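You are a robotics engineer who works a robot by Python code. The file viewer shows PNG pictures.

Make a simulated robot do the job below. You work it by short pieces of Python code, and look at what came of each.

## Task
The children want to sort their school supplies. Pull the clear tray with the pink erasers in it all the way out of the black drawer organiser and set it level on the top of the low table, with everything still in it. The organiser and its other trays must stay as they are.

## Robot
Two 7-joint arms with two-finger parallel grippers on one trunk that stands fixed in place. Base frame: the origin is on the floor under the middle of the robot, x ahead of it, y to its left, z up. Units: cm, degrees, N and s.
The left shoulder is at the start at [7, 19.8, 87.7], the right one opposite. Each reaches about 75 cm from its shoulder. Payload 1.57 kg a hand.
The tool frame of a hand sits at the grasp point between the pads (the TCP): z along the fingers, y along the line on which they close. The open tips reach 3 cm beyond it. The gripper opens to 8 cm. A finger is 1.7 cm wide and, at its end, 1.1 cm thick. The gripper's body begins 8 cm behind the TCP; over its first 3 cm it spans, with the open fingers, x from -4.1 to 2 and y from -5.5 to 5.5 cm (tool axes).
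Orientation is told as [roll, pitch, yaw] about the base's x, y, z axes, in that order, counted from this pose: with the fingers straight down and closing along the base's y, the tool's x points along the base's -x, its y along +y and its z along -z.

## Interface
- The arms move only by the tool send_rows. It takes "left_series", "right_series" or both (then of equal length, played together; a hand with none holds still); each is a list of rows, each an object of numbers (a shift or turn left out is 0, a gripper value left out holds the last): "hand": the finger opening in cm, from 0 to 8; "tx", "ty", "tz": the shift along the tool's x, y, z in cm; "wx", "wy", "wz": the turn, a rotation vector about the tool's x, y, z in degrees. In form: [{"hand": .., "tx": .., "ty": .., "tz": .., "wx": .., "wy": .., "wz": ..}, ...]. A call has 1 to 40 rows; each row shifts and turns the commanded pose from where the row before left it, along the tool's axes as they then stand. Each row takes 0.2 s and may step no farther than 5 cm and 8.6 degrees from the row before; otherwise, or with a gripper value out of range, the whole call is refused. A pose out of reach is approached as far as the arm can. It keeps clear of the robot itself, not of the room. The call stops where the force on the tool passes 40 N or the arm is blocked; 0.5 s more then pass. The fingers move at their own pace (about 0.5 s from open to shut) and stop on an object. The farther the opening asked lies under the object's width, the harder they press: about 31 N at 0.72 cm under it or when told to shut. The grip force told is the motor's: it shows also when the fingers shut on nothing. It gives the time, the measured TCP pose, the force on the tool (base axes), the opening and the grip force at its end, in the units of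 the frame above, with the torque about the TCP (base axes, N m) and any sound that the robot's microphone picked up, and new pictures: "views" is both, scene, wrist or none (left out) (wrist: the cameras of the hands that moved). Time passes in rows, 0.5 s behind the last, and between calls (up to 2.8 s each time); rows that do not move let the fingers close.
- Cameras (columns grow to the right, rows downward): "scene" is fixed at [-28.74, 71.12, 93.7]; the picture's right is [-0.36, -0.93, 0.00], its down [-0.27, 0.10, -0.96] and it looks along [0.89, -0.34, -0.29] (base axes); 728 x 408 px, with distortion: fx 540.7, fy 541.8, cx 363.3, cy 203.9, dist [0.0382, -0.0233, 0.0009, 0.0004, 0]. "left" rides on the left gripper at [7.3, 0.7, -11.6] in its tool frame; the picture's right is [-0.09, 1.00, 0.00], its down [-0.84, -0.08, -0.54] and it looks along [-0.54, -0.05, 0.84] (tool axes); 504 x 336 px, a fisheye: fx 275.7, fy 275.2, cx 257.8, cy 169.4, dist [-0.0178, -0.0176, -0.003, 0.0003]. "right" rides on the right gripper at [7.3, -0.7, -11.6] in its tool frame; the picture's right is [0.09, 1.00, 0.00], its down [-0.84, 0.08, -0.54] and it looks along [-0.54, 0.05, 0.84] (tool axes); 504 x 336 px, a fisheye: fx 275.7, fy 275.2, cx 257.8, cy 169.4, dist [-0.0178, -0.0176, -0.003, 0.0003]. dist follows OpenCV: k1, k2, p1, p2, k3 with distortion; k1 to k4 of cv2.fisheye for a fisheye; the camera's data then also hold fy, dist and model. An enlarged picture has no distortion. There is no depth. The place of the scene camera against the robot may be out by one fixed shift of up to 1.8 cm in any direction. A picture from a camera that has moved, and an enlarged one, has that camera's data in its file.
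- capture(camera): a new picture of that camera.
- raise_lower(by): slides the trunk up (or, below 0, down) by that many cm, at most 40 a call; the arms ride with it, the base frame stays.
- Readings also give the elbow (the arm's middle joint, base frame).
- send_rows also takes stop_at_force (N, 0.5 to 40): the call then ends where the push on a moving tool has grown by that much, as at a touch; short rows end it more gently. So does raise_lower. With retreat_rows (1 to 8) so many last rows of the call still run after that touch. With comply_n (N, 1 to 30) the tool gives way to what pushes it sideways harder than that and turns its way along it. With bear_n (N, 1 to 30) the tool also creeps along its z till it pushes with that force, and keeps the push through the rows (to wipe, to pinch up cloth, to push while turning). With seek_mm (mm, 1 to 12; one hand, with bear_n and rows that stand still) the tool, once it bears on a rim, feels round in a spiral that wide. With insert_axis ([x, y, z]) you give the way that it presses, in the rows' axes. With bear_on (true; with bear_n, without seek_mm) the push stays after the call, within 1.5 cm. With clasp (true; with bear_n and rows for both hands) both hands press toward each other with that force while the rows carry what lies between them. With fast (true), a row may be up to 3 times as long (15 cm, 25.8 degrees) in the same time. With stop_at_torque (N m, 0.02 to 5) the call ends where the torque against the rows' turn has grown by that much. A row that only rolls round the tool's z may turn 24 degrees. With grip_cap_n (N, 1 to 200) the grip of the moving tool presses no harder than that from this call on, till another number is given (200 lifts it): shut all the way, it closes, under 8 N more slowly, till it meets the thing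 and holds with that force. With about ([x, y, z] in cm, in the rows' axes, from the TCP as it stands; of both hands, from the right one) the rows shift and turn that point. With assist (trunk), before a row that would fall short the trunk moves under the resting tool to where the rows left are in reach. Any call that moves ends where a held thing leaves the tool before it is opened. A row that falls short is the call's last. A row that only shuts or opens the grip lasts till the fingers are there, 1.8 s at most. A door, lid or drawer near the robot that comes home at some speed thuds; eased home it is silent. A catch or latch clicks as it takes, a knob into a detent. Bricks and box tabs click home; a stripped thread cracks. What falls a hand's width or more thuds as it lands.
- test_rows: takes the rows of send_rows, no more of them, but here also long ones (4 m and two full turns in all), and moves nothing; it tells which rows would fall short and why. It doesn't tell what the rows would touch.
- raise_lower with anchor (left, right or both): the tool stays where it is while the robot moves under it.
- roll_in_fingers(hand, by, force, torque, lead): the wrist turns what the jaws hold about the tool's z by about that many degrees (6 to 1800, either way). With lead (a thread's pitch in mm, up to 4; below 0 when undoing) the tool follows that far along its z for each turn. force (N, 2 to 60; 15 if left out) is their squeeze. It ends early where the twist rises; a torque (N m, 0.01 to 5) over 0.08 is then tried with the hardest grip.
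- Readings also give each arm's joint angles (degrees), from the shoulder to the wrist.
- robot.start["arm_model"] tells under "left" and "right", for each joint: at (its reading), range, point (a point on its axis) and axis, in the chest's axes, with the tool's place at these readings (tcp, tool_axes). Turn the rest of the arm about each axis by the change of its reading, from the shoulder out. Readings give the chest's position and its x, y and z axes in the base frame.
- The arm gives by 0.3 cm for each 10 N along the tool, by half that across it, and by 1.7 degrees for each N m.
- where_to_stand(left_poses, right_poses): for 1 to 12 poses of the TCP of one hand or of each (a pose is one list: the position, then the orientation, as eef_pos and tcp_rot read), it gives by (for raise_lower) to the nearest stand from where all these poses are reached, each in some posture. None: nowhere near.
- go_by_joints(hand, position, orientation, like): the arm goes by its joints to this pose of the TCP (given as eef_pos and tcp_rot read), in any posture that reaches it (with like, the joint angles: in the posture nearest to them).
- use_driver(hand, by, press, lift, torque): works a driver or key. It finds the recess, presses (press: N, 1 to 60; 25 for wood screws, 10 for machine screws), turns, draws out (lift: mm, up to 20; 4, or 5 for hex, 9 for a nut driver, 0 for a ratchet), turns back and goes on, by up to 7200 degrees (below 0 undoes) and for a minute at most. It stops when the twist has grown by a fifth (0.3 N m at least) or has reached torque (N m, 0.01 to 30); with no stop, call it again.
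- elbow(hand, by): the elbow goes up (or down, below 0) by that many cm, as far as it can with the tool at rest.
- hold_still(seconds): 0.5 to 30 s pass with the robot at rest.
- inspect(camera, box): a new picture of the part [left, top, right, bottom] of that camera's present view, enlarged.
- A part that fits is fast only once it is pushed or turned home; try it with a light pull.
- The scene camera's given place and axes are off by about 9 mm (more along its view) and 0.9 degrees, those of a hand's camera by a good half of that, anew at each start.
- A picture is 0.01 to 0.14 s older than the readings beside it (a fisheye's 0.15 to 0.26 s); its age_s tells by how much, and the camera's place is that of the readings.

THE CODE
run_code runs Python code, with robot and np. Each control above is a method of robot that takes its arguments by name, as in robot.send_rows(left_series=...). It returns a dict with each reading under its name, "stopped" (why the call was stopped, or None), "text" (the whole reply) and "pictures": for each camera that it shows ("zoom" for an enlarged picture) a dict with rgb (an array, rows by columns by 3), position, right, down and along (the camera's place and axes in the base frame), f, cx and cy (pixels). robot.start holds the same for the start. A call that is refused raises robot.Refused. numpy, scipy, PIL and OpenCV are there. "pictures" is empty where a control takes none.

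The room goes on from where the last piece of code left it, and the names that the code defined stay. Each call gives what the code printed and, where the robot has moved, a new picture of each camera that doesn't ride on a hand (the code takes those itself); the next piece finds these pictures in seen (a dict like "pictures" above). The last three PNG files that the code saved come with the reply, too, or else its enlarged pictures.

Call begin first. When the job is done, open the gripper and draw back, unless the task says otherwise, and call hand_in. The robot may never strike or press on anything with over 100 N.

Request:
begin()

```text
The code runs in /workdir/runs/start0.
time: 0.0
left_eef_pos: [31.67, 43.45, 79.26]
left_tcp_rot: [0.1, 0.1, 0.1]
left_force: [-0.4, -1.0, 0.7]
left_ft_torque: [0.02, -0.02, -0.01]
left_width: 8.01
left_grasp_force: 0.0
left_joint angles: [38.6, 114.1, -27.2, 116.2, 113.6, -94.3, 13.8]
left_elbow: [3.07, 43.13, 96.44]
right_eef_pos: [38.87, -0.9, 79.62]
right_tcp_rot: [0.1, -0.3, 0.0]
right_force: [0.5, 0.9, 0.5]
right_ft_torque: [0.0, -0.02, -0.01]
right_width: 8.01
right_grasp_force: 0.0
right_joint angles: [120.5, 20.5, -106.1, 84.8, -61.2, 89.3, -120.2]
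right_elbow: [28.16, -26.03, 99.43]
trunk travel left (down, up): [-45.0, 49.0]
chest position: [-1.1, -0.92, 87.88]
chest axes: [[0.9999, -0.0005, 0.0118], [0.0004, 0.9999, 0.0119], [-0.0118, -0.0119, 0.9999]]
at 0 s; pictures: scene
```

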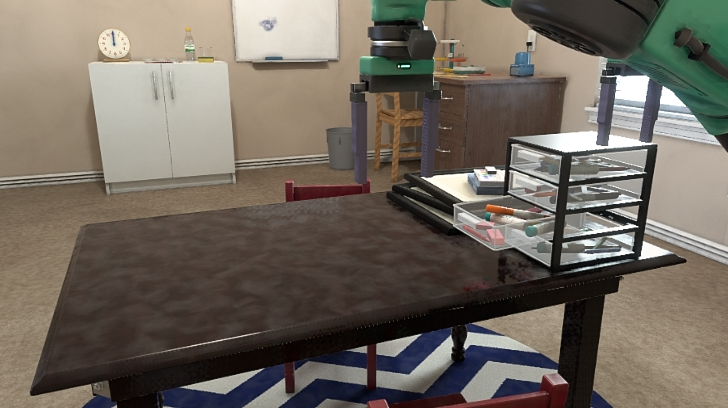

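```python
from PIL import Image
import os
print(robot.start.keys())
print(robot.start['arm_model'])
def sv(p,name):
    Image.fromarray(np.asarray(p['rgb']).astype(np.uint8)).save(name)
z=robot.inspect(camera='scene',box=[430,110,690,290])
print(z.keys(), z['pictures'].keys())
sv(z['pictures']['zoom'],'z.png')
l=robot.capture(camera='left'); r=robot.capture(camera='right')
sv(l['pictures']['left'],'l.png'); sv(r['pictures']['right'],'r.png')
for p in (z['pictures']['zoom'],l['pictures']['left'],r['pictures']['right']):
    print({k:v for k,v in p.items() if k!='rgb'})
```

```text
dict_keys(['stopped', 'text', 'time', 'left_eef_pos', 'left_tcp_rot', 'left_force', 'left_ft_torque', 'left_width', 'left_grasp_force', 'left_joint angles', 'left_elbow', 'right_eef_pos', 'right_tcp_rot', 'right_force', 'right_ft_torque', 'right_width', 'right_grasp_force', 'right_joint angles', 'right_elbow', 'trunk travel left (down, up)', 'chest position', 'chest axes', 'pictures', 'arm_model'])
{'left': {'at': [38.61, 114.15, -27.15, 116.15, 113.6, -94.34, 13.76], 'range': [[-66.0, 170.0], [-23.0, 147.0], [-147.0, 147.0], [2.0, 144.0], [-164.0, 164.0], [-115.0, 115.0], [-172.0, 172.0]], 'point': [[8.03, 14.4, -0.43], [8.03, 20.88, -0.5], [6.14, 27.75, 1.83], [4.4, 44.3, 7.89], [13.81, 44.68, 9.45], [33.98, 45.73, 10.39], [33.84, 45.61, 4.9]], 'axis': [[0.0001, -0.9999, 0.0119], [0.7888, 0.0075, 0.6146], [0.2516, -0.9163, -0.3117], [0.1391, 0.353, -0.9252], [-0.9706, 0.2338, -0.0567], [-0.2356, -0.9715, 0.0266], [0.0247, 0.0214, 0.9995]], 'slides': [False, False, False, False, False, False, False], 'tcp': [33.46, 45.28, -10.6], 'tool_axes': [[-0.9997, -0.0018, 0.0248], [-0.0023, 0.9998, -0.0213], [-0.0247, -0.0214, -0.9995]]}, 'right': {'at': [120.52, 20.53, -106.14, 84.81, -61.19, 89.33, -120.19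], 'range': [[-66.0, 170.0], [-23.0, 147.0], [-147.0, 147.0], [2.0, 144.0], [-164.0, 164.0], [-115.0, 115.0], [-172.0, 172.0]], 'point': [[8.03, -12.31, -0.11], [8.03, -18.79, -0.03], [14.12, -21.37, 3.5], [29.53, -24.91, 11.48], [36.25, -18.21, 12.43], [41.02, 1.43, 11.66], [40.91, 1.31, 6.16]], 'axis': [[0.0001, -0.9999, 0.0119], [0.4976, -0.0103, -0.8674], [0.8124, -0.3449, 0.4701], [-0.3934, 0.2709, 0.8786], [0.5021, 0.8638, -0.0415], [-0.8644, 0.5027, 0.0065], [-0.0206, -0.0225, -0.9995]], 'slides': [False, False, False, False, False, False, False], 'tcp': [40.59, 0.96, -9.33], 'tool_axes': [[-0.9998, 0.0, 0.0206], [-0.0004, 0.9997, -0.0225], [-0.0206, -0.0225, -0.9995]]}}
dict_keys(['stopped', 'text', '2.28 times; it has an f, cx and cy of its own', 'pictures']) dict_keys(['zoom'])
{'position': array([-28.74,  71.12,  93.7 ]), 'right': array([-0.357 , -0.9341,  0.    ]), 'down': array([-0.268 ,  0.1024, -0.958 ]), 'along': array([ 0.8948, -0.342 , -0.2869]), 'f': 1232.3, 'cx': -80.1, 'cy': 213.3, 'age_s': 0.105}
{'position': array([24.47, 44.04, 90.78]), 'right': array([0.0903, 0.9959, 0.0023]), 'down': array([ 0.8368, -0.0771,  0.5421]), 'along': array([ 0.5401, -0.047 , -0.8403]), 'f': 275.7, 'cx': 257.8, 'cy': 169.4, 'fy': 275.2, 'dist': array([-0.0178, -0.0176, -0.003 ,  0.0003]), 'model': 'fisheye', 'age_s': 0.196}
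{'position': array([31.34, -1.69, 91.1 ]), 'right': array([-0.0916,  0.9958,  0.0015]), 'down': array([0.836 , 0.0761, 0.5434]), 'along': array([ 0.541 ,  0.0511, -0.8395]), 'f': 275.7, 'cx': 257.8, 'cy': 169.4, 'fy': 275.2, 'dist': array([-0.0178, -0.0176, -0.003 ,  0.0003]), 'model': 'fisheye', 'age_s': 0.158}
at 0 s; pictures: z.png, l.png, r.png
```

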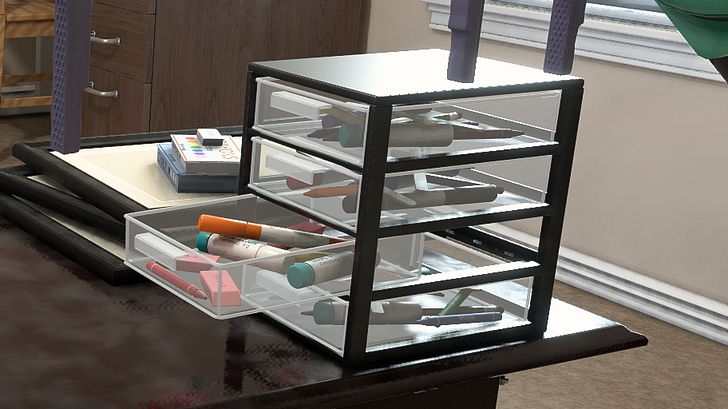

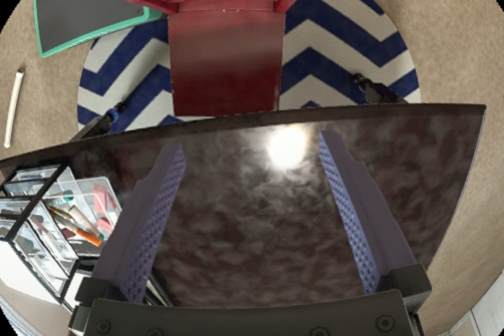

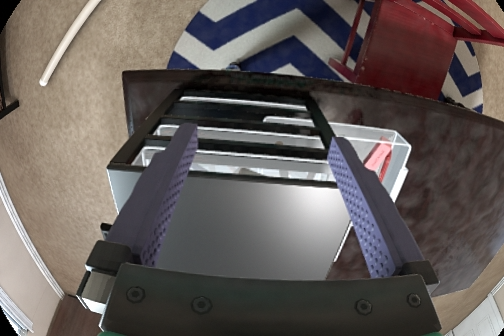

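```python
import cv2
from scipy.spatial.transform import Rotation as Rot
def ray(p,u,v):
    f=p['f']; fy=p.get('fy',f)
    if p.get('model')=='fisheye':
        K=np.array([[f,0,p['cx']],[0,fy,p['cy']],[0,0,1.]])
        xy=cv2.fisheye.undistortPoints(np.array([[[u,v]]],float),K,np.array(p['dist'],float))[0,0]
    elif 'dist' in p and p['dist'] is not None:
        K=np.array([[f,0,p['cx']],[0,fy,p['cy']],[0,0,1.]])
        xy=cv2.undistortPoints(np.array([[[u,v]]],float),K,np.array(p['dist'],float))[0,0]
    else:
        xy=((u-p['cx'])/f,(v-p['cy'])/fy)
    d=xy[0]*np.array(p['right'])+xy[1]*np.array(p['down'])+np.array(p['along'])
    return np.array(p['position'],float),d/np.linalg.norm(d)
def proj(p,X):
    X=np.atleast_2d(np.array(X,float))-np.array(p['position'])
    c=np.stack([X@np.array(p['right']),X@np.array(p['down']),X@np.array(p['along'])],1)
    f=p['f']; fy=p.get('fy',f)
    K=np.array([[f,0,p['cx']],[0,fy,p['cy']],[0,0,1.]])
    if p.get('model')=='fisheye':
        r=np.hypot(c[:,0],c[:,1]); th=np.arctan2(r,c[:,2]); k=p['dist']
        td=th*(1+k[0]*th**2+k[1]*th**4+k[2]*th**6+k[3]*th**8)
        s=td/np.maximum(r,1e-9)
        return np.stack([f*c[:,0]*s+p['cx'],fy*c[:,1]*s+p['cy']],1)
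    d=np.array(p['dist'],float) if 'dist' in p and p['dist'] is not None else np.zeros(5)
    return cv2.projectPoints(c,np.zeros(3),np.zeros(3),K,d)[0][:,0]
def onz(p,u,v,z):
    o,d=ray(p,u,v); return o+d*(z-o[2])/d[2]
def tri(obs):
    A=np.zeros((3,3));b=np.zeros(3)
    rs=[ray(*o) for o in obs]
    for o,d in rs:
        M=np.eye(3)-np.outer(d,d);A+=M;b+=M@o
    X=np.linalg.solve(A,b)
    return X,[round(float(np.linalg.norm(np.cross(X-o,d))),2) for o,d in rs]
np.set_printoptions(precision=2,suppress=True)
S0=robot.start['pictures']['scene']
print({k:v for k,v in S0.items() if k!='rgb'})
Z0=z['pictures']['zoom'];L0=l['pictures']['left'];R0=r['pictures']['right']
Z1=robot.inspect(camera='scene',box=[445,180,585,270])['pictures']['zoom']; sv(Z1,'z1.png')
Z2=robot.inspect(camera='right',box=[290,90,450,210])['pictures']['zoom']; sv(Z2,'z2.png')
Z3=robot.inspect(camera='left',box=[0,150,160,300])['pictures']['zoom']; sv(Z3,'z3.png')
```

```text
{'position': array([-28.74,  71.12,  93.7 ]), 'right': array([-0.36, -0.93,  0.  ]), 'down': array([-0.27,  0.1 , -0.96]), 'along': array([ 0.89, -0.34, -0.29]), 'f': 540.7, 'cx': 363.3, 'cy': 203.9, 'fy': 541.8, 'dist': array([ 0.04, -0.02,  0.  ,  0.  ,  0.  ]), 'model': 'radial', 'age_s': 0.105}
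at 0 s; pictures: z1.png, z2.png, z3.png
```

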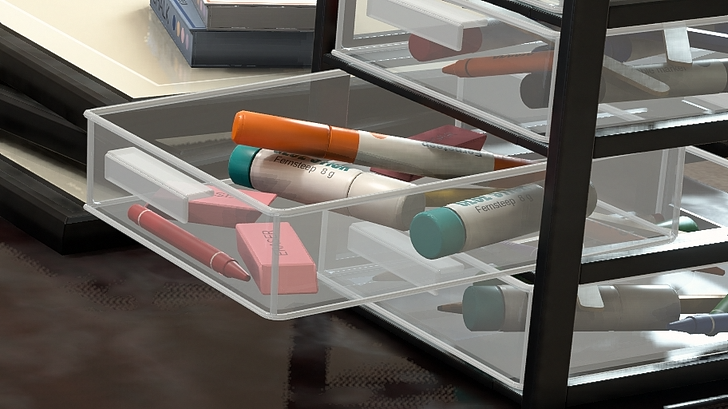

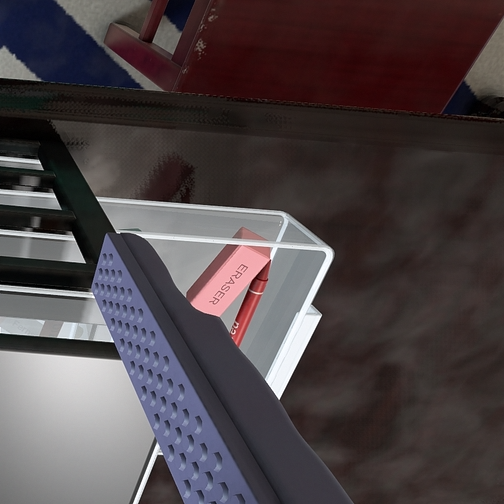

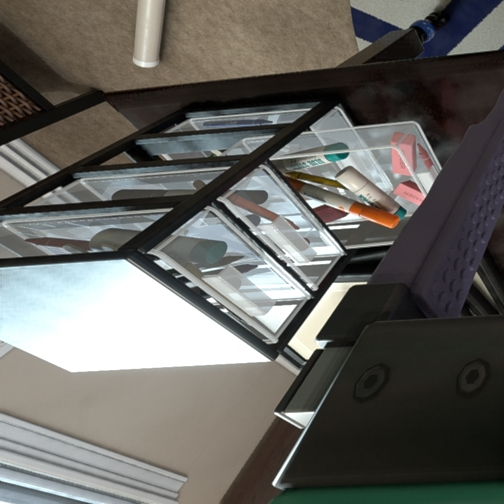

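```python
print('org top near-front',tri([(Z0,380,98),(Z3,130,253)]))
print('org top far-front',tri([(Z0,250,64),(Z3,277,359)]))
print('org top far-back',tri([(Z0,440,49),(Z3,72,372)]))
print('org top near-back',tri([(Z0,584,80),(R0,108,166)]))
print('tray near-front top',tri([(Z1,276,211),(Z2,332,251),(Z3,418,122)]))
print('tray near-front bot',tri([(Z1,274,317),(Z2,288,213)]))
print('table near right',tri([(S0,686,261),(R0,123,72)]))
print('table near left',tri([(S0,31,393),(L0,486,105)]))
for n,uv in dict(fl=(84,226),fr=(385,193),nl=(31,393),nr=(686,261)).items():
    print(n,[onz(S0,*uv,z) for z in (50,52,54)])
```

```text
org top near-front (array([42.64,  7.66, 75.68]), [0.15, 0.15])
org top far-front (array([57.96,  8.16, 75.82]), [0.1, 0.1])
org top far-back (array([ 58.85, -13.06,  75.74]), [0.09, 0.09])
org top near-back (array([ 41.8 , -11.57,  76.01]), [0.05, 0.05])
tray near-front top (array([43.54, 19.99, 62.82]), [1.21, 0.78, 1.63])
tray near-front bot (array([43.98, 19.05, 59.43]), [0.23, 0.23])
table near right (array([ 40.14, -21.18,  53.2 ]), [0.19, 0.19])
table near left (array([38.72, 88.06, 52.38]), [0.55, 0.55])
fl [array([114.54,  90.03,  50.  ]), array([107.98,  89.17,  52.  ]), array([101.42,  88.3 ,  54.  ])]
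fr [array([115.91,   8.82,  50.  ]), array([109.29,  11.67,  52.  ]), array([102.67,  14.52,  54.  ])]
nl [array([43.51, 89.55, 50.  ]), array([40.2 , 88.71, 52.  ]), array([36.89, 87.86, 54.  ])]
nr [array([ 45.48, -28.68,  50.  ]), array([ 42.09, -24.11,  52.  ]), array([ 38.69, -19.54,  54.  ])]
at 0 s; pictures: none, as the robot has not moved
```

```python
RB=np.diag([-1.,1,-1])
def Rof(rpy): return Rot.from_euler('xyz',rpy,degrees=True).as_matrix()@RB
def rpyof(R): return Rot.from_matrix(R@RB.T).as_euler('xyz',degrees=True)
state=dict(robot.start)
def upd(r):
    for k,v in r.items():
        if k!='pictures': state[k]=v
    return r
def pose(h): return np.array(state[h+'_eef_pos'],float),Rof(state[h+'_tcp_rot'])
def mkrows(p0,R0_,p1,R1_,step=2.5,astep=6.,n=None,hand=None):
    rv=Rot.from_matrix(R0_.T@R1_).as_rotvec(degrees=True)
    if n is None: n=int(max(1,np.ceil(np.linalg.norm(p1-p0)/step),np.ceil(np.linalg.norm(rv)/astep)))
    rows=[];Rc=R0_.copy();dR=Rot.from_rotvec(rv/n,degrees=True).as_matrix()
    for i in range(n):
        t=Rc.T@((p1-p0)/n)
        row=dict(tx=float(t[0]),ty=float(t[1]),tz=float(t[2]),wx=float(rv[0]/n),wy=float(rv[1]/n),wz=float(rv[2]/n))
        if hand is not None: row['hand']=hand
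        rows.append(row);Rc=Rc@dR
    return rows
def show(h,r=None):
    s=state
    print(h,'t',s['time'],'pos',s[h+'_eef_pos'],'rot',s[h+'_tcp_rot'],'F',s[h+'_force'],'T',s[h+'_ft_torque'],'w',s[h+'_width'],'g',s[h+'_grasp_force'],'elbow',s[h+'_elbow'],'stopped',s['stopped'])
def plan(h,p,rpy=None,**kw):
    p0,R0_=pose(h)
    return mkrows(p0,R0_,np.array(p,float),R0_ if rpy is None else Rof(rpy),**kw)
def go(h,p,rpy=None,step=2.5,astep=6.,n=None,hand=None,**kw):
    rows=plan(h,p,rpy,step=step,astep=astep,n=n,hand=hand)
    r=upd(robot.send_rows(**{h+'_series':rows},**kw)); show(h); return r
def test(h,p,rpy=None,**kw):
    print(robot.test_rows(**{h+'_series':plan(h,p,rpy,**kw)})['text'])
def cap(c,name=None):
    p=robot.capture(camera=c)['pictures'][c]
    if name: sv(p,name)
    return p
def zoom(c,box,name=None):
    p=robot.inspect(camera=c,box=box)['pictures']['zoom']
    if name: sv(p,name)
    return p
test('left',[48,30,76],[0,0,-90])
```

```text
every row is in reach
at 0 s; pictures: scene
```

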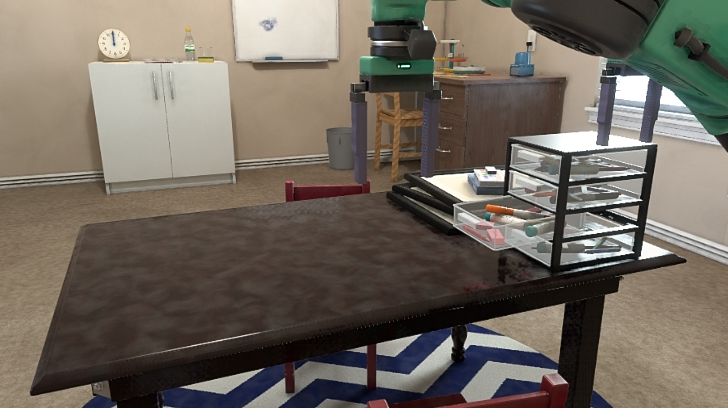

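```python
go('right',[36,-5,86])
go('left',[48,30,76],[0,0,-90])
robot.hold_still(seconds=0.5)
L1=cap('left','l.png'); R1=cap('right','r.png')
print(state['left_joint angles'],state['chest position'])
```

```text
right t 1.9 pos [35.91, -4.89, 85.85] rot [0.1, -0.4, 0.0] F [0.5, -0.3, 0.1] T [-0.02, -0.01, 0.0] w 8.01 g 0.0 elbow [26.14, -29.3, 101.75] stopped None
left t 6.3 pos [48.12, 30.1, 75.85] rot [-0.1, 0.0, -89.7] F [0.0, 0.1, -0.2] T [0.0, -0.01, 0.0] w 8.01 g 0.1 elbow [20.43, 37.48, 99.15] stopped None
[-41.8, 131.2, 40.3, 93.0, 120.4, -80.5, -61.8] [-1.04, -1.05, 87.72]
at 7 s; pictures: scene, l.png, r.png
```

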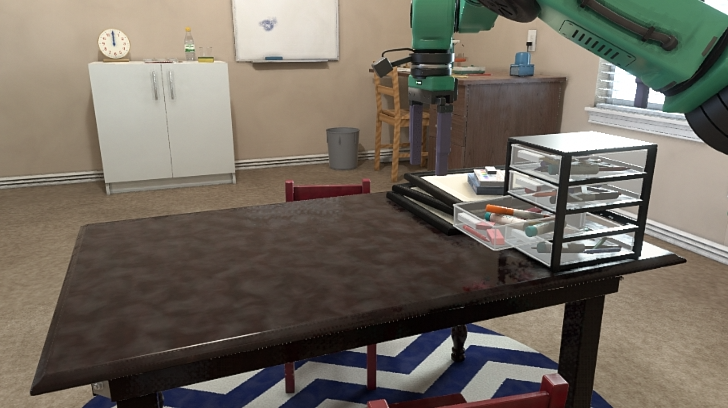

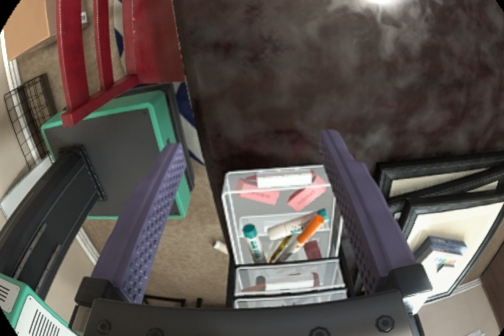

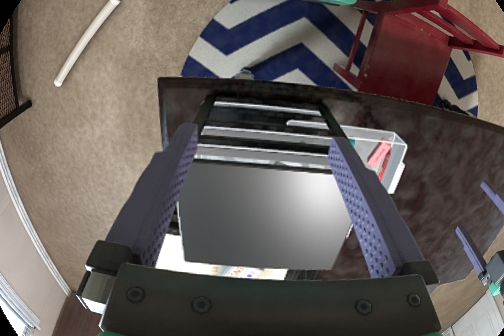

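```python
Z4=zoom('left',[205,150,365,310],'z1.png')
Z5=zoom('right',[300,100,420,220],'z2.png')
Z6=zoom('scene',[445,180,585,270],'z3.png')
```

```text
at 7 s; pictures: z1.png, z2.png, z3.png
```

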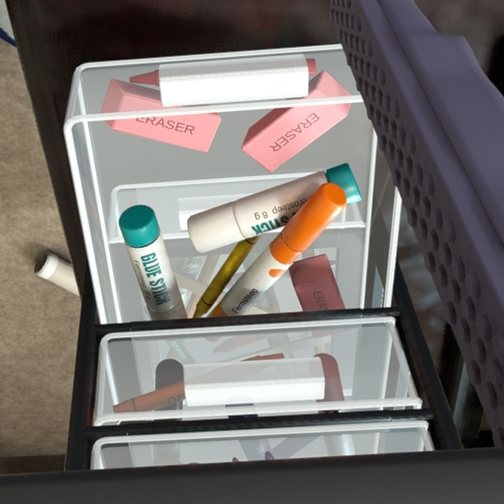

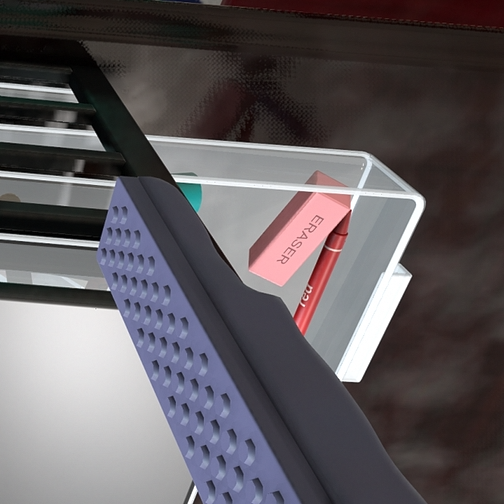

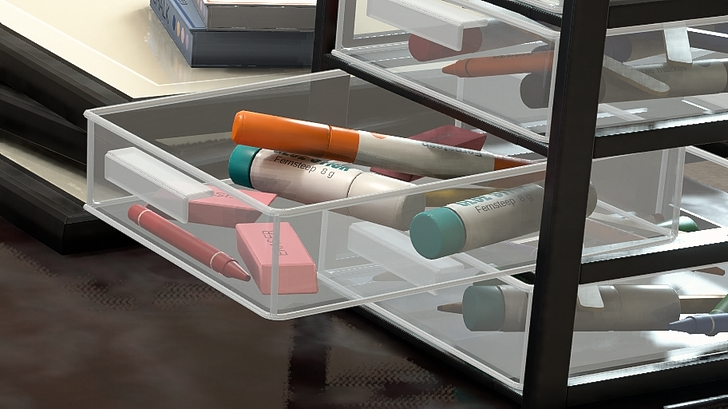

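```python
go('left',[50,19,76],[0,0,-90])
robot.hold_still(seconds=0.5)
L2=cap('left','l.png')
Z7=zoom('left',[160,60,360,260],'z1.png')
go('left',[50,34,66],[-30,0,-90]) if False else None
```

```text
left t 8.2 pos [49.9, 18.99, 75.98] rot [0.0, 0.1, -90.1] F [-0.4, -0.3, 0.5] T [-0.04, 0.0, 0.0] w 8.01 g 0.0 elbow [24.52, 33.27, 99.26] stopped None
at 9 s; pictures: scene, l.png, z1.png
```

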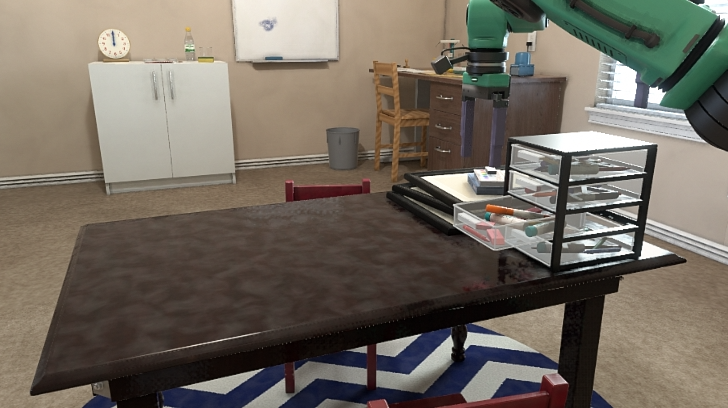

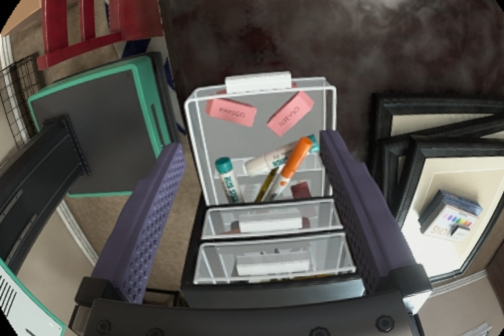

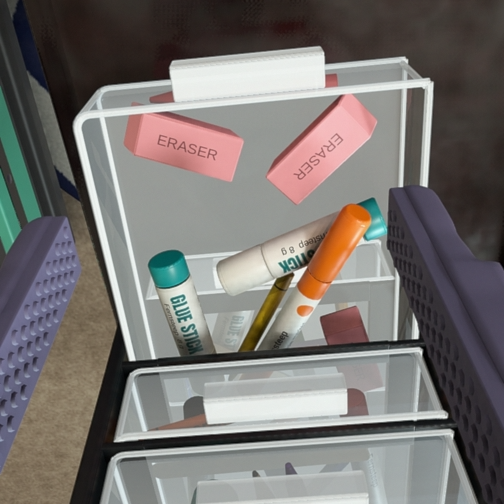

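```python
pts={
'front top near':[(Z4,70,120),(Z7,80,117)],
'front top near R':[(Z4,70,120),(Z7,80,117),(Z5,422,201)],
'front bot near':[(Z4,80,67),(Z7,103,88)],
'front bot near R':[(Z4,80,67),(Z7,103,88),(Z5,370,154)],
'handle inner top near':[(Z4,162,106),(Z7,174,101)],
'handle inner top far':[(Z4,309,98),(Z7,325,88)],
'handle outer bot near':[(Z4,160,65),(Z7,170,61)],
'handle outer bot far':[(Z4,307,58),(Z7,323,46)],
'tray2 front top near':[(Z4,95,424),(Z7,114,440)],
'tray2 front top far':[(Z4,421,408),(Z7,447,416)],
'tray2 front bot near':[(Z4,103,335),(Z7,131,373)],
'tray2 front bot far':[(Z4,393,320),(Z7,419,350)],
'orange tip':[(Z4,334,192),(Z7,358,213)],
'glue cap':[(Z4,138,219),(Z7,168,261)],
'front top far':[(Z7,431,82),(Z6,87,113)],
}
for k,v in pts.items(): print(k,tri(v))
for z_ in (63,63.5,64,64.5):
    print(z_,[onz(Z7,u,v,z_) for u,v in [(80,117),(431,82),(128,355),(425,180),(90,190)]])
```

```text
front top near (array([43.51, 19.01, 63.28]), [0.06, 0.06])
front top near R (array([43.8 , 19.09, 63.65]), [0.24, 0.23, 0.43])
front bot near (array([43.61, 19.01, 59.34]), [0.01, 0.01])
front bot near R (array([43.78, 18.92, 59.36]), [0.18, 0.19, 0.37])
handle inner top near (array([47.31, 19.22, 63.03]), [0.07, 0.07])
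handle inner top far (array([53.26, 19.18, 63.12]), [0.08, 0.08])
handle outer bot near (array([47.29, 20.52, 61.98]), [0.12, 0.12])
handle outer bot far (array([53.3 , 20.57, 62.28]), [0.07, 0.07])
tray2 front top near (array([43.39,  7.04, 69.18]), [0.04, 0.04])
tray2 front top far (array([57.23,  7.17, 69.22]), [0.03, 0.03])
tray2 front bot near (array([43.31,  6.55, 64.37]), [0.09, 0.09])
tray2 front bot far (array([57.24,  6.8 , 64.56]), [0.09, 0.09])
orange tip (array([54.65, 13.22, 62.38]), [0.06, 0.06])
glue cap (array([45.36, 10.49, 60.61]), [0.06, 0.06])
front top far (array([57.18, 19.55, 63.98]), [0.3, 0.3])
63 [array([43.37, 18.91, 63.  ]), array([57.31, 18.98, 63.  ]), array([42.84,  6.53, 63.  ]), array([57.33, 14.83, 63.  ]), array([43.03, 15.73, 63.  ])]
63.5 [array([43.52, 19.06, 63.5 ]), array([57.18, 19.13, 63.5 ]), array([43.01,  6.93, 63.5 ]), array([57.2 , 15.07, 63.5 ]), array([43.19, 15.94, 63.5 ])]
64 [array([43.67, 19.21, 64.  ]), array([57.05, 19.28, 64.  ]), array([43.17,  7.34, 64.  ]), array([57.06, 15.3 , 64.  ]), array([43.35, 16.16, 64.  ])]
64.5 [array([43.82, 19.36, 64.5 ]), array([56.91, 19.43, 64.5 ]), array([43.33,  7.74, 64.5 ]), array([56.93, 15.54, 64.5 ]), array([43.51, 16.38, 64.5 ])]
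at 9 s; pictures: none, as the robot has not moved
```

```python
print([onz(L2,u,v,54.5) for u,v in [(375,95),(368,180),(500,95)]])
test('left',[50.3,19.8,73],[0,0,0])
print(robot.where_to_stand(left_poses=[[50.3,19.8,64,0,0,0],[50.3,32,64,0,0,0],[55,45,57.5,0,0,0],[55,45,70,0,0,0]])['text'])
```

```text
[array([65.17, 15.31, 54.5 ]), array([65.55,  1.59, 54.5 ]), array([91.34, 16.34, 54.5 ])]
every row is in reach
by: None
at 9 s; pictures: scene
```

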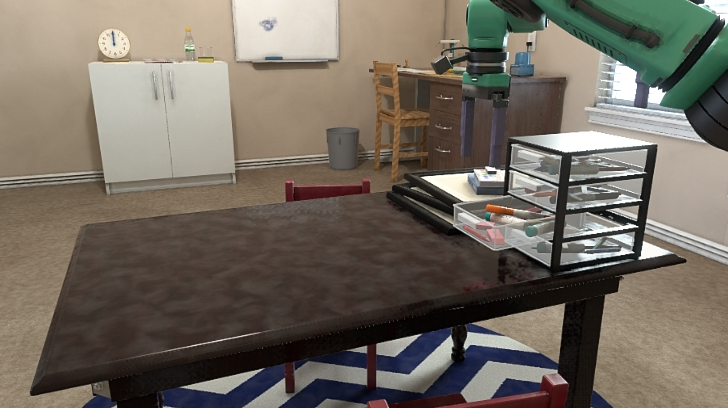

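```python
for P in [[50.3,19.8,64,0,0,0],[50.3,32,64,0,0,0],[55,45,57.5,0,0,0],[55,45,70,0,0,0],[50.3,36,57.5,0,0,0],[52,38,57.5,0,0,0]]:
    print(P,robot.where_to_stand(left_poses=[P])['text'])
def chain(h,wps,**kw):
    p0,R0_=pose(h);rows=[]
    for w in wps:
        p1=np.array(w[:3],float);R1_=Rof(w[3:])
        rows+=mkrows(p0,R0_,p1,R1_,**kw);p0,R0_=p1,R1_
    return rows
rows=chain('left',[[50.3,19.8,73,0,0,0],[50.3,19.8,64,0,0,0],[50.3,32,64,0,0,0],[52,38,64,0,0,0],[52,38,57.5,0,0,0]],step=4,astep=8)
print(len(rows));print(robot.test_rows(left_series=rows)['text'])
```

```text
[50.3, 19.8, 64, 0, 0, 0] by: 0.0
[50.3, 32, 64, 0, 0, 0] by: 0.0
[55, 45, 57.5, 0, 0, 0] by: None
[55, 45, 70, 0, 0, 0] by: None
[50.3, 36, 57.5, 0, 0, 0] by: -10.0
[52, 38, 57.5, 0, 0, 0] by: -10.0
23
every row is in reach
at 9 s; pictures: scene
```

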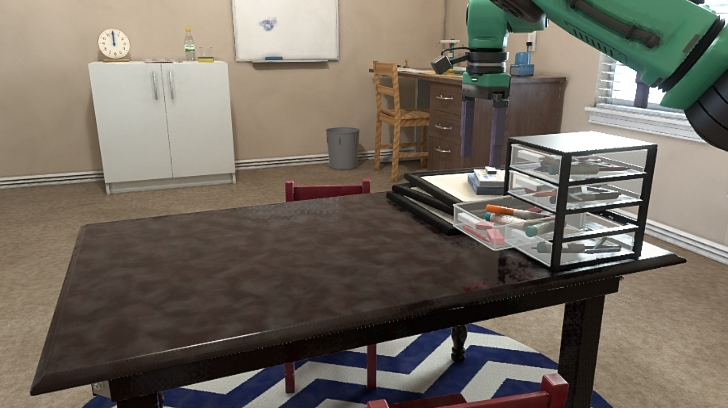

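```python
go('right',[33,-10,92])
go('left',[49,22,82],[0,0,-45])
upd(robot.raise_lower(by=-6)); show('left'); show('right')
go('left',[50.3,19.8,72],[0,0,0])
upd(robot.hold_still(seconds=0.5)); show('left')
print(state['left_joint angles'],state['chest position'])
L3=cap('left','l.png')
Z8=zoom('left',[150,40,350,240],'z1.png')
```

```text
right t 9.9 pos [32.99, -9.82, 92.0] rot [0.2, -0.4, 0.0] F [-0.2, 0.4, 0.1] T [-0.01, 0.0, -0.03] w 8.01 g 0.1 elbow [22.91, -32.94, 102.27] stopped None
left t 11.9 pos [49.05, 22.03, 81.99] rot [0.2, 0.1, -45.1] F [-0.4, 0.3, -0.7] T [-0.02, 0.03, -0.01] w 8.01 g 0.1 elbow [22.8, 34.32, 101.17] stopped None
left t 13.2 pos [49.05, 22.0, 76.03] rot [0.2, 0.0, -45.1] F [0.0, 0.7, -0.2] T [0.0, 0.02, 0.0] w 8.01 g 0.0 elbow [22.48, 34.44, 95.07] stopped None
right t 13.2 pos [32.94, -9.86, 86.15] rot [0.1, -0.4, 0.0] F [0.0, 0.0, -0.2] T [-0.01, 0.0, -0.01] w 8.01 g 0.1 elbow [22.48, -32.85, 96.47] stopped None
left t 15.1 pos [50.39, 19.84, 72.03] rot [-0.1, 0.0, 0.4] F [0.1, -0.1, -0.6] T [0.02, -0.01, 0.0] w 8.01 g 0.1 elbow [24.16, 33.58, 93.8] stopped None
left t 15.6 pos [50.38, 19.87, 72.04] rot [-0.1, 0.0, 0.1] F [0.1, 0.7, 0.6] T [0.0, 0.0, 0.04] w 8.01 g 0.1 elbow [24.16, 33.58, 93.8] stopped None
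[-50.6, 142.5, 55.4, 88.8, 121.7, -83.7, 40.0] [-0.85, -1.1, 81.93]
at 16 s; pictures: scene, l.png, z1.png
```

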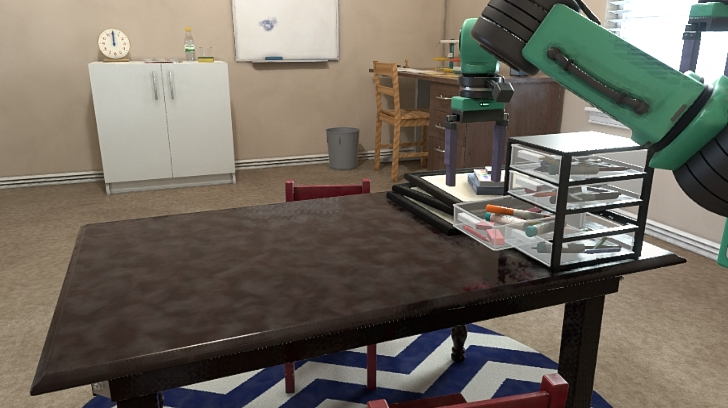

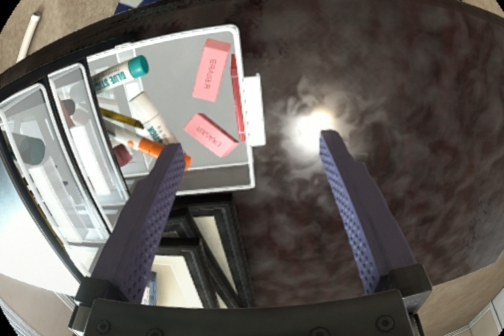

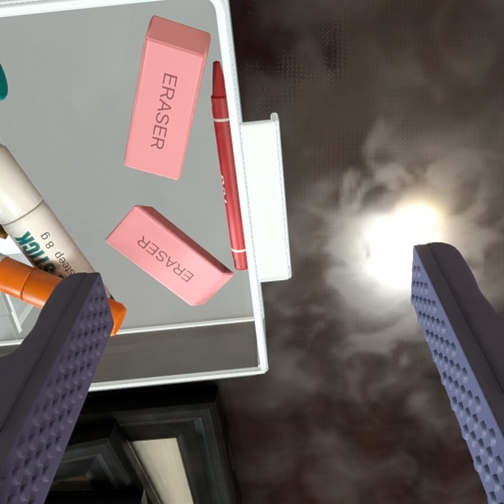

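```python
pts={
'handle inner top near':[(Z4,162,106),(Z7,174,101),(Z8,242,123)],
'handle inner top far':[(Z4,309,98),(Z7,325,88),(Z8,261,282)],
'handle outer bot near':[(Z4,160,65),(Z7,170,61),(Z8,275,114)],
'front top far':[(Z7,431,82),(Z8,266,372)],
'front bot far':[(Z7,406,60),(Z8,256,319)],
'front top near':[(Z4,70,120),(Z7,80,117),(L3,235,26)],
}
for k,v in pts.items(): print(k,tri(v))
print('outer top',onz(Z8,278,121,63.1),onz(Z8,291,278,63.1))
print('crayon',onz(Z8,220,95,60.2),onz(Z8,240,268,60.2))
print('eraser near',[onz(Z8,*q,60.7) for q in [(124,164),(178,179),(209,33)]])
print('eraser far',[onz(Z8,*q,60.7) for q in [(107,239),(138,206),(232,275),(197,304)]])
p,R=pose('left')
for sx in(.85,-.85):
  for sy in(-4,4):
    print(sx,sy,proj(Z8,p+R@np.array([sx,sy,3])))
```

```text
handle inner top near (array([47.53, 19.22, 63.38]), [0.26, 0.26, 0.48])
handle inner top far (array([53.37, 19.22, 63.51]), [0.23, 0.23, 0.41])
handle outer bot near (array([47.54, 20.39, 62.17]), [0.27, 0.37, 0.6])
front top far (array([57.08, 19.12, 64.45]), [0.31, 0.31])
front bot far (array([57.16, 18.72, 60.13]), [0.45, 0.45])
front top near (array([43.66, 18.93, 63.33]), [0.15, 0.21, 0.33])
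outer top [48.05 20.13 63.1 ] [53.91 20.12 63.1 ]
crayon [47.63 18.03 60.2 ] [54.74 17.91 60.2 ]
eraser near [array([49.69, 14.07, 60.7 ]), array([50.46, 16.03, 60.7 ]), array([45.5 , 17.99, 60.7 ])]
eraser far [array([52.69, 12.68, 60.7 ]), array([51.4 , 14.25, 60.7 ]), array([54.8 , 17.59, 60.7 ]), array([56.07, 15.87, 60.7 ])]
0.85 -4 [[122.98 249.03]]
0.85 4 [[428.27 222.77]]
-0.85 -4 [[136.79 304.5 ]]
-0.85 4 [[425.42 281.04]]
at 16 s; pictures: none, as the robot has not moved
```

```python
from scipy.optimize import least_squares
def corr(p,x):
    M=np.stack([p['right'],p['down'],p['along']],1)
    M2=M@Rot.from_rotvec(x[3:6],degrees=True).as_matrix()
    q=dict(p);q['position']=np.array(p['position'])+M@x[:3];q['right'],q['down'],q['along']=M2.T
    return q
obs={
'h_in_near':[(Z4,162,106),(Z7,174,101),(Z8,242,123)],
'h_in_far':[(Z4,309,98),(Z7,325,88),(Z8,261,282)],
'h_out_bot_near':[(Z4,160,65),(Z7,170,61),(Z8,275,114)],
'h_out_bot_far':[(Z4,307,58),(Z7,323,46)],
'front_top_far':[(Z7,431,82),(Z8,266,372)],
'front_bot_far':[(Z7,406,60),(Z8,256,319)],
'front_top_near':[(Z4,70,120),(Z7,80,117),(L3,235,26)],
'front_bot_near':[(Z4,80,67),(Z7,103,88)],
'eraserA_c1':[(Z4,209,151),(Z7,233,181),(Z8,124,164)],
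'eraserB_c1':[(Z4,241,143),(Z7,265,174),(Z8,138,206)],
'eraserB_c2':[(Z4,274,170),(Z7,296,203),(Z8,107,239)],
't2_top_near':[(Z4,95,424),(Z7,114,440)],
't2_top_far':[(Z4,421,408),(Z7,447,416)],
't2_bot_near':[(Z4,103,335),(Z7,131,373)],
't2_bot_far':[(Z4,393,320),(Z7,419,350)],
}
names=list(obs)
X0=np.array([tri(obs[k])[0] for k in names])
p8,R8=pose('left')
def res(x):
    o=list(x[:3]/0.35)+list(x[3:6]/0.35)
    X=x[8:].reshape(-1,3)
    for k,Xk in zip(names,X):
        for p,u,v in obs[k]:
            o+=list((proj(corr(p,x),Xk)[0]-[u,v])/2.5)
    w,zt=x[6],x[7]
    o+=[(w-0.7)/0.15,(zt-3)/0.15]
    for (sx,sy),uv in {(1,-4):(98,272),(-1,-4):(116,320),(1,4):(415,246),(-1,4):(413,288)}.items():
        o+=list((proj(corr(Z8,x),p8+R8@np.array([sx*w,sy,zt]))[0]-uv)/4)
    return np.array(o)
sol=least_squares(res,np.r_[np.zeros(6),0.7,3,X0.ravel()],loss='soft_l1')
XL=sol.x[:6];print(sol.x[:8],np.abs(sol.fun).max(),np.sqrt(np.mean(sol.fun**2)))
for k,Xk in zip(names,sol.x[8:].reshape(-1,3)): print(k,Xk)
```

```text
[ 0.4  -0.42  0.31  0.07  0.14  0.86  0.68  2.93] 2.461780891658362 0.5284628840600458
h_in_near [47.84 19.48 62.64]
h_in_far [53.74 19.41 62.81]
h_out_bot_near [47.88 20.65 61.41]
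h_out_bot_far [53.84 20.69 61.83]
front_top_far [57.75 19.21 63.06]
front_bot_far [57.91 18.8  58.39]
front_top_near [44.   19.23 62.68]
front_bot_near [44.16 19.23 58.76]
eraserA_c1 [49.58 14.54 59.79]
eraserB_c1 [51.18 14.77 59.84]
eraserB_c2 [52.53 13.15 59.95]
t2_top_near [43.68  7.16 68.53]
t2_top_far [57.52  7.32 68.86]
t2_bot_near [43.64  6.68 63.71]
t2_bot_far [57.58  6.95 64.21]
at 16 s; pictures: none, as the robot has not moved
```

```python
go('left',[50.8,19.9,67.3],[0,0,0],step=1.2,hand=3.6)
upd(robot.hold_still(seconds=0.5)); show('left')
L4=cap('left','l.png')
Z9=zoom('left',[170,50,340,220],'z1.png')
Z10=zoom('scene',[440,165,580,265],'z2.png')
```

```text
left t 16.9 pos [50.78, 19.88, 67.36] rot [0.2, 0.0, 0.1] F [-0.1, -0.4, 1.0] T [-0.02, 0.01, -0.04] w 3.6 g 0.0 elbow [25.15, 33.32, 92.63] stopped None
left t 17.4 pos [50.79, 19.89, 67.39] rot [0.2, -0.1, 0.1] F [-0.3, 0.5, -0.2] T [0.0, -0.03, -0.04] w 3.6 g 0.1 elbow [25.15, 33.32, 92.63] stopped None
at 17 s; pictures: scene, l.png, z1.png, z2.png
```

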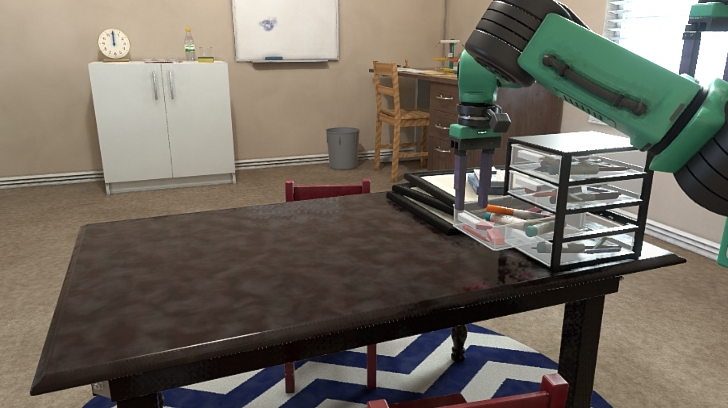

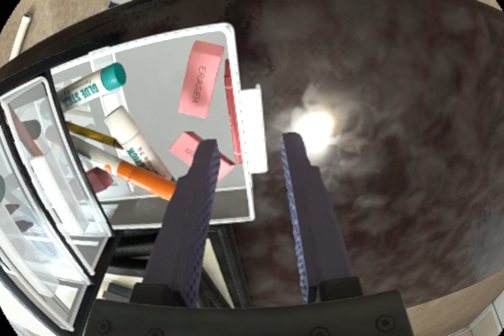

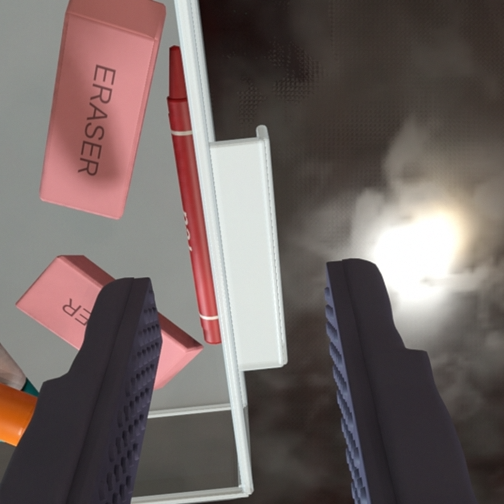

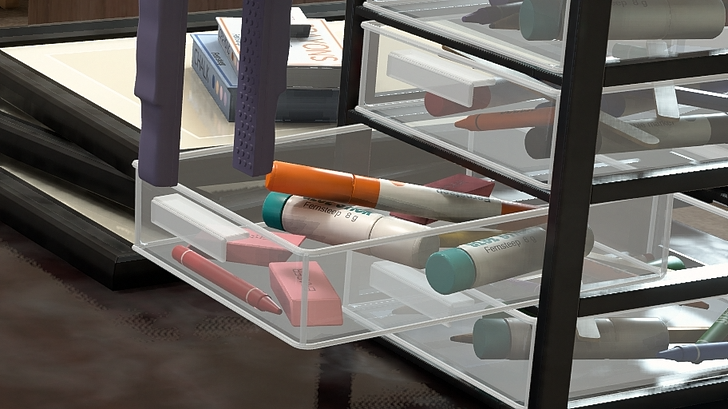

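```python
go('left',[50.8,19.95,63.75],[0,0,0],step=0.5,stop_at_force=4)
upd(robot.hold_still(seconds=0.5)); show('left')
L5=cap('left','l.png')
Z11=zoom('left',[170,50,340,220],'z1.png')
Z12=zoom('scene',[440,165,580,265],'z2.png')
```

```text
left t 19.3 pos [50.7, 19.97, 63.62] rot [-0.2, 0.0, 0.0] F [0.0, -0.2, 0.2] T [0.0, -0.01, -0.04] w 3.6 g 0.1 elbow [25.59, 33.66, 91.42] stopped None
left t 19.8 pos [50.75, 19.95, 63.58] rot [-0.2, 0.0, 0.0] F [-1.2, -0.3, -0.1] T [-0.02, 0.01, -0.03] w 3.6 g 0.1 elbow [25.75, 33.31, 91.36] stopped None
at 20 s; pictures: scene, l.png, z1.png, z2.png
```

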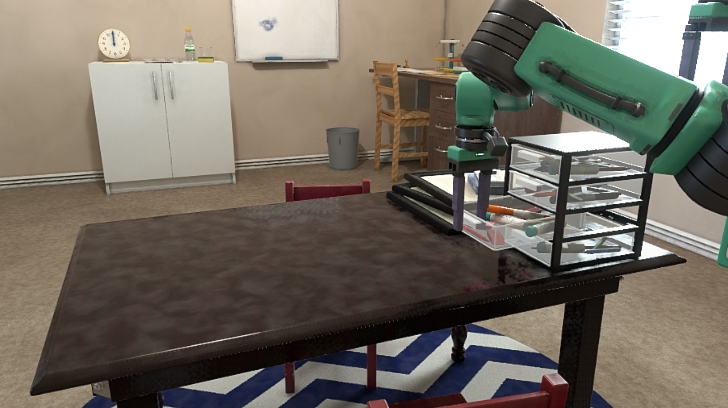

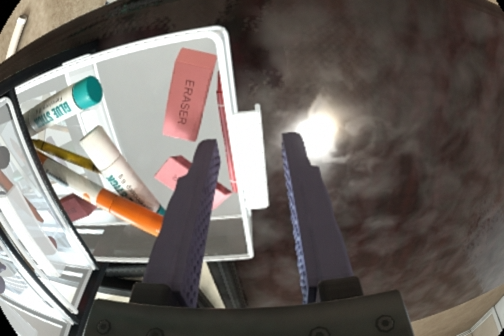

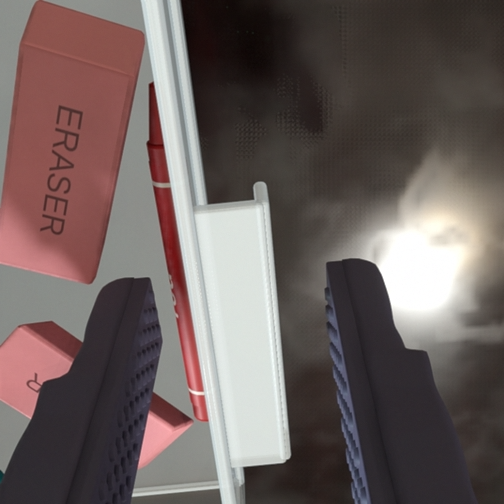

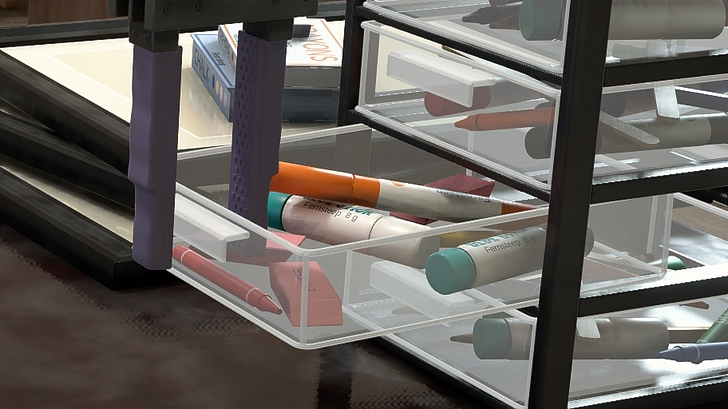

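```python
r=upd(robot.send_rows(left_series=[{'hand':w} for w in (3.0,2.5,2.1,1.8,1.5,1.2,0.8,0.0,0.0,0.0)]));print(r['text'])
upd(robot.hold_still(seconds=1.5)); show('left')
Z11=zoom('left',[170,50,340,220],'z1.png')
Z12=zoom('scene',[440,130,680,290],'z2.png')
```

```text
time: 22.8
left_eef_pos: [50.81, 20.0, 63.73]
left_tcp_rot: [-0.9, 0.1, -0.2]
left_force: [-0.4, 1.0, 2.0]
left_mean force: [0.0, 0.05, 0.82]
left_ft_torque: [-0.33, 0.0, 0.05]
left_width: 1.53
left_grasp_force: 31.1
left_joint angles: [-58.0, 141.9, 50.8, 92.5, 116.7, -72.0, 41.1]
left_elbow: [26.02, 33.42, 91.34]
right_eef_pos: [32.91, -9.95, 86.06]
right_tcp_rot: [0.1, -0.4, 0.0]
right_force: [0.2, 0.3, -0.5]
right_mean force: [-0.08, -0.03, 0.17]
right_ft_torque: [-0.02, -0.02, -0.02]
right_width: 8.01
right_grasp_force: 0.0
right_joint angles: [135.1, 37.7, -99.1, 91.9, -53.3, 108.0, -123.0]
right_elbow: [22.29, -33.06, 96.46]
left joints allow a turn about the tool's z of: [220.0, -130.0]
trunk travel left (down, up): [-39.0, 55.0]
chest position: [-0.87, -1.09, 81.93]
chest axes: [[0.9999, -0.0001, 0.0114], [0.0, 0.9999, 0.0129], [-0.0114, -0.0129, 0.9999]]
left t 24.4 pos [50.8, 19.99, 63.73] rot [-0.9, 0.1, -0.2] F [0.5, 0.0, 3.0] T [-0.35, 0.0, 0.03] w 1.53 g 31.4 elbow [26.02, 33.42, 91.34] stopped None
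at 25 s; pictures: scene, z1.png, z2.png
```

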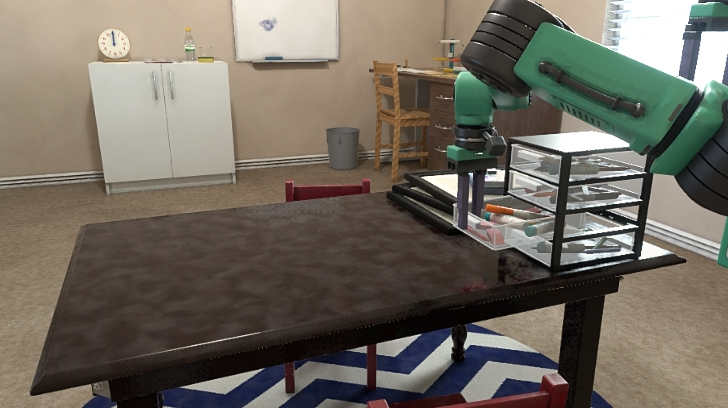

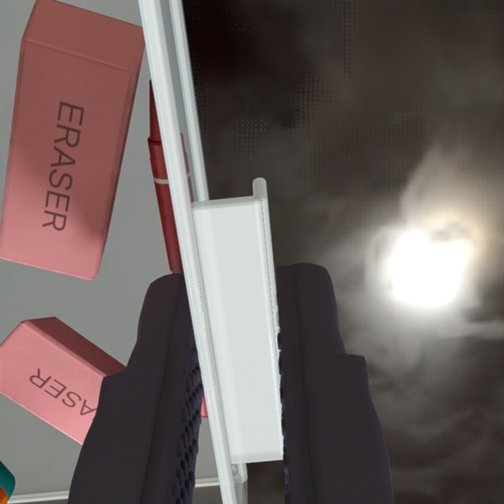

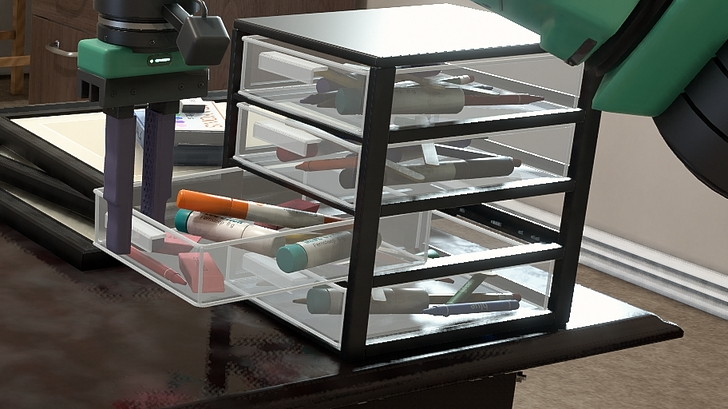

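```python
def rel(h,d,rot=(0,0,0),n=1,still=0,**kw):
    p,R=pose(h)
    R1=Rot.from_rotvec(rot,degrees=True).as_matrix()@R
    rows=mkrows(p,R,p+np.array(d,float),R1,n=n)+[{} for _ in range(still)]
    rows=[x if x else {'tx':0.} for x in rows]
    r=upd(robot.send_rows(**{h+'_series':rows},**kw)); show(h)
    if h+'_mean force' in r: print('   meanF',r[h+'_mean force'])
    return r
for i in range(2):
    rel('left',[0,0,0.2],n=1,still=6)
```

```text
left t 29.1 pos [50.78, 20.06, 63.91] rot [-0.6, 0.0, -0.3] F [0.6, -0.1, 0.7] T [-0.2, -0.03, 0.05] w 1.53 g 30.4 elbow [25.63, 33.48, 91.51] stopped None
   meanF [0.71, -0.4, 1.29]
left t 30.7 pos [50.78, 19.95, 63.98] rot [-0.2, 0.1, -0.4] F [-0.1, 0.4, -0.6] T [0.01, -0.03, -0.02] w 1.52 g 30.9 elbow [25.81, 33.35, 91.4] stopped None
   meanF [0.03, 0.23, -0.61]
at 31 s; pictures: scene
```

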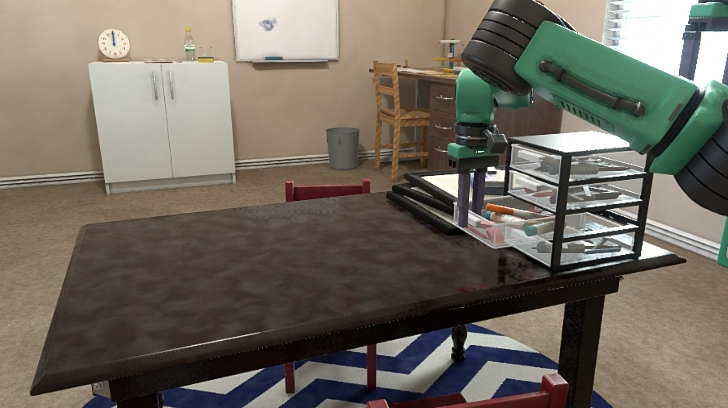

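```python
Za=zoom('scene',[440,130,680,290],'z1.png')
rel('left',[0,2,0],n=6,stop_at_force=4)
r=upd(robot.hold_still(seconds=1.0)); print(r['text'].split('right_eef')[0])
Zb=zoom('scene',[440,130,680,290],'z2.png')
L6=cap('left','l.png')
```

```text
left t 32.7 pos [50.7, 22.0, 64.06] rot [-0.3, 0.1, -0.4] F [0.2, 0.0, 0.0] T [-0.05, 0.0, -0.01] w 1.52 g 31.0 elbow [25.09, 34.58, 91.31] stopped None
time: 33.7
left_eef_pos: [50.71, 21.98, 64.07]
left_tcp_rot: [-0.3, 0.1, -0.4]
left_force: [-0.8, 0.6, 0.5]
left_mean force: [-0.28, 0.4, -0.39]
left_ft_torque: [-0.04, -0.01, -0.02]
left_width: 1.52
left_grasp_force: 30.9
left_joint angles: [-57.0, 139.8, 49.8, 92.4, 116.2, -73.0, 38.8]
left_elbow: [25.09, 34.58, 91.31]
at 35 s; pictures: scene, z1.png, z2.png, l.png
```

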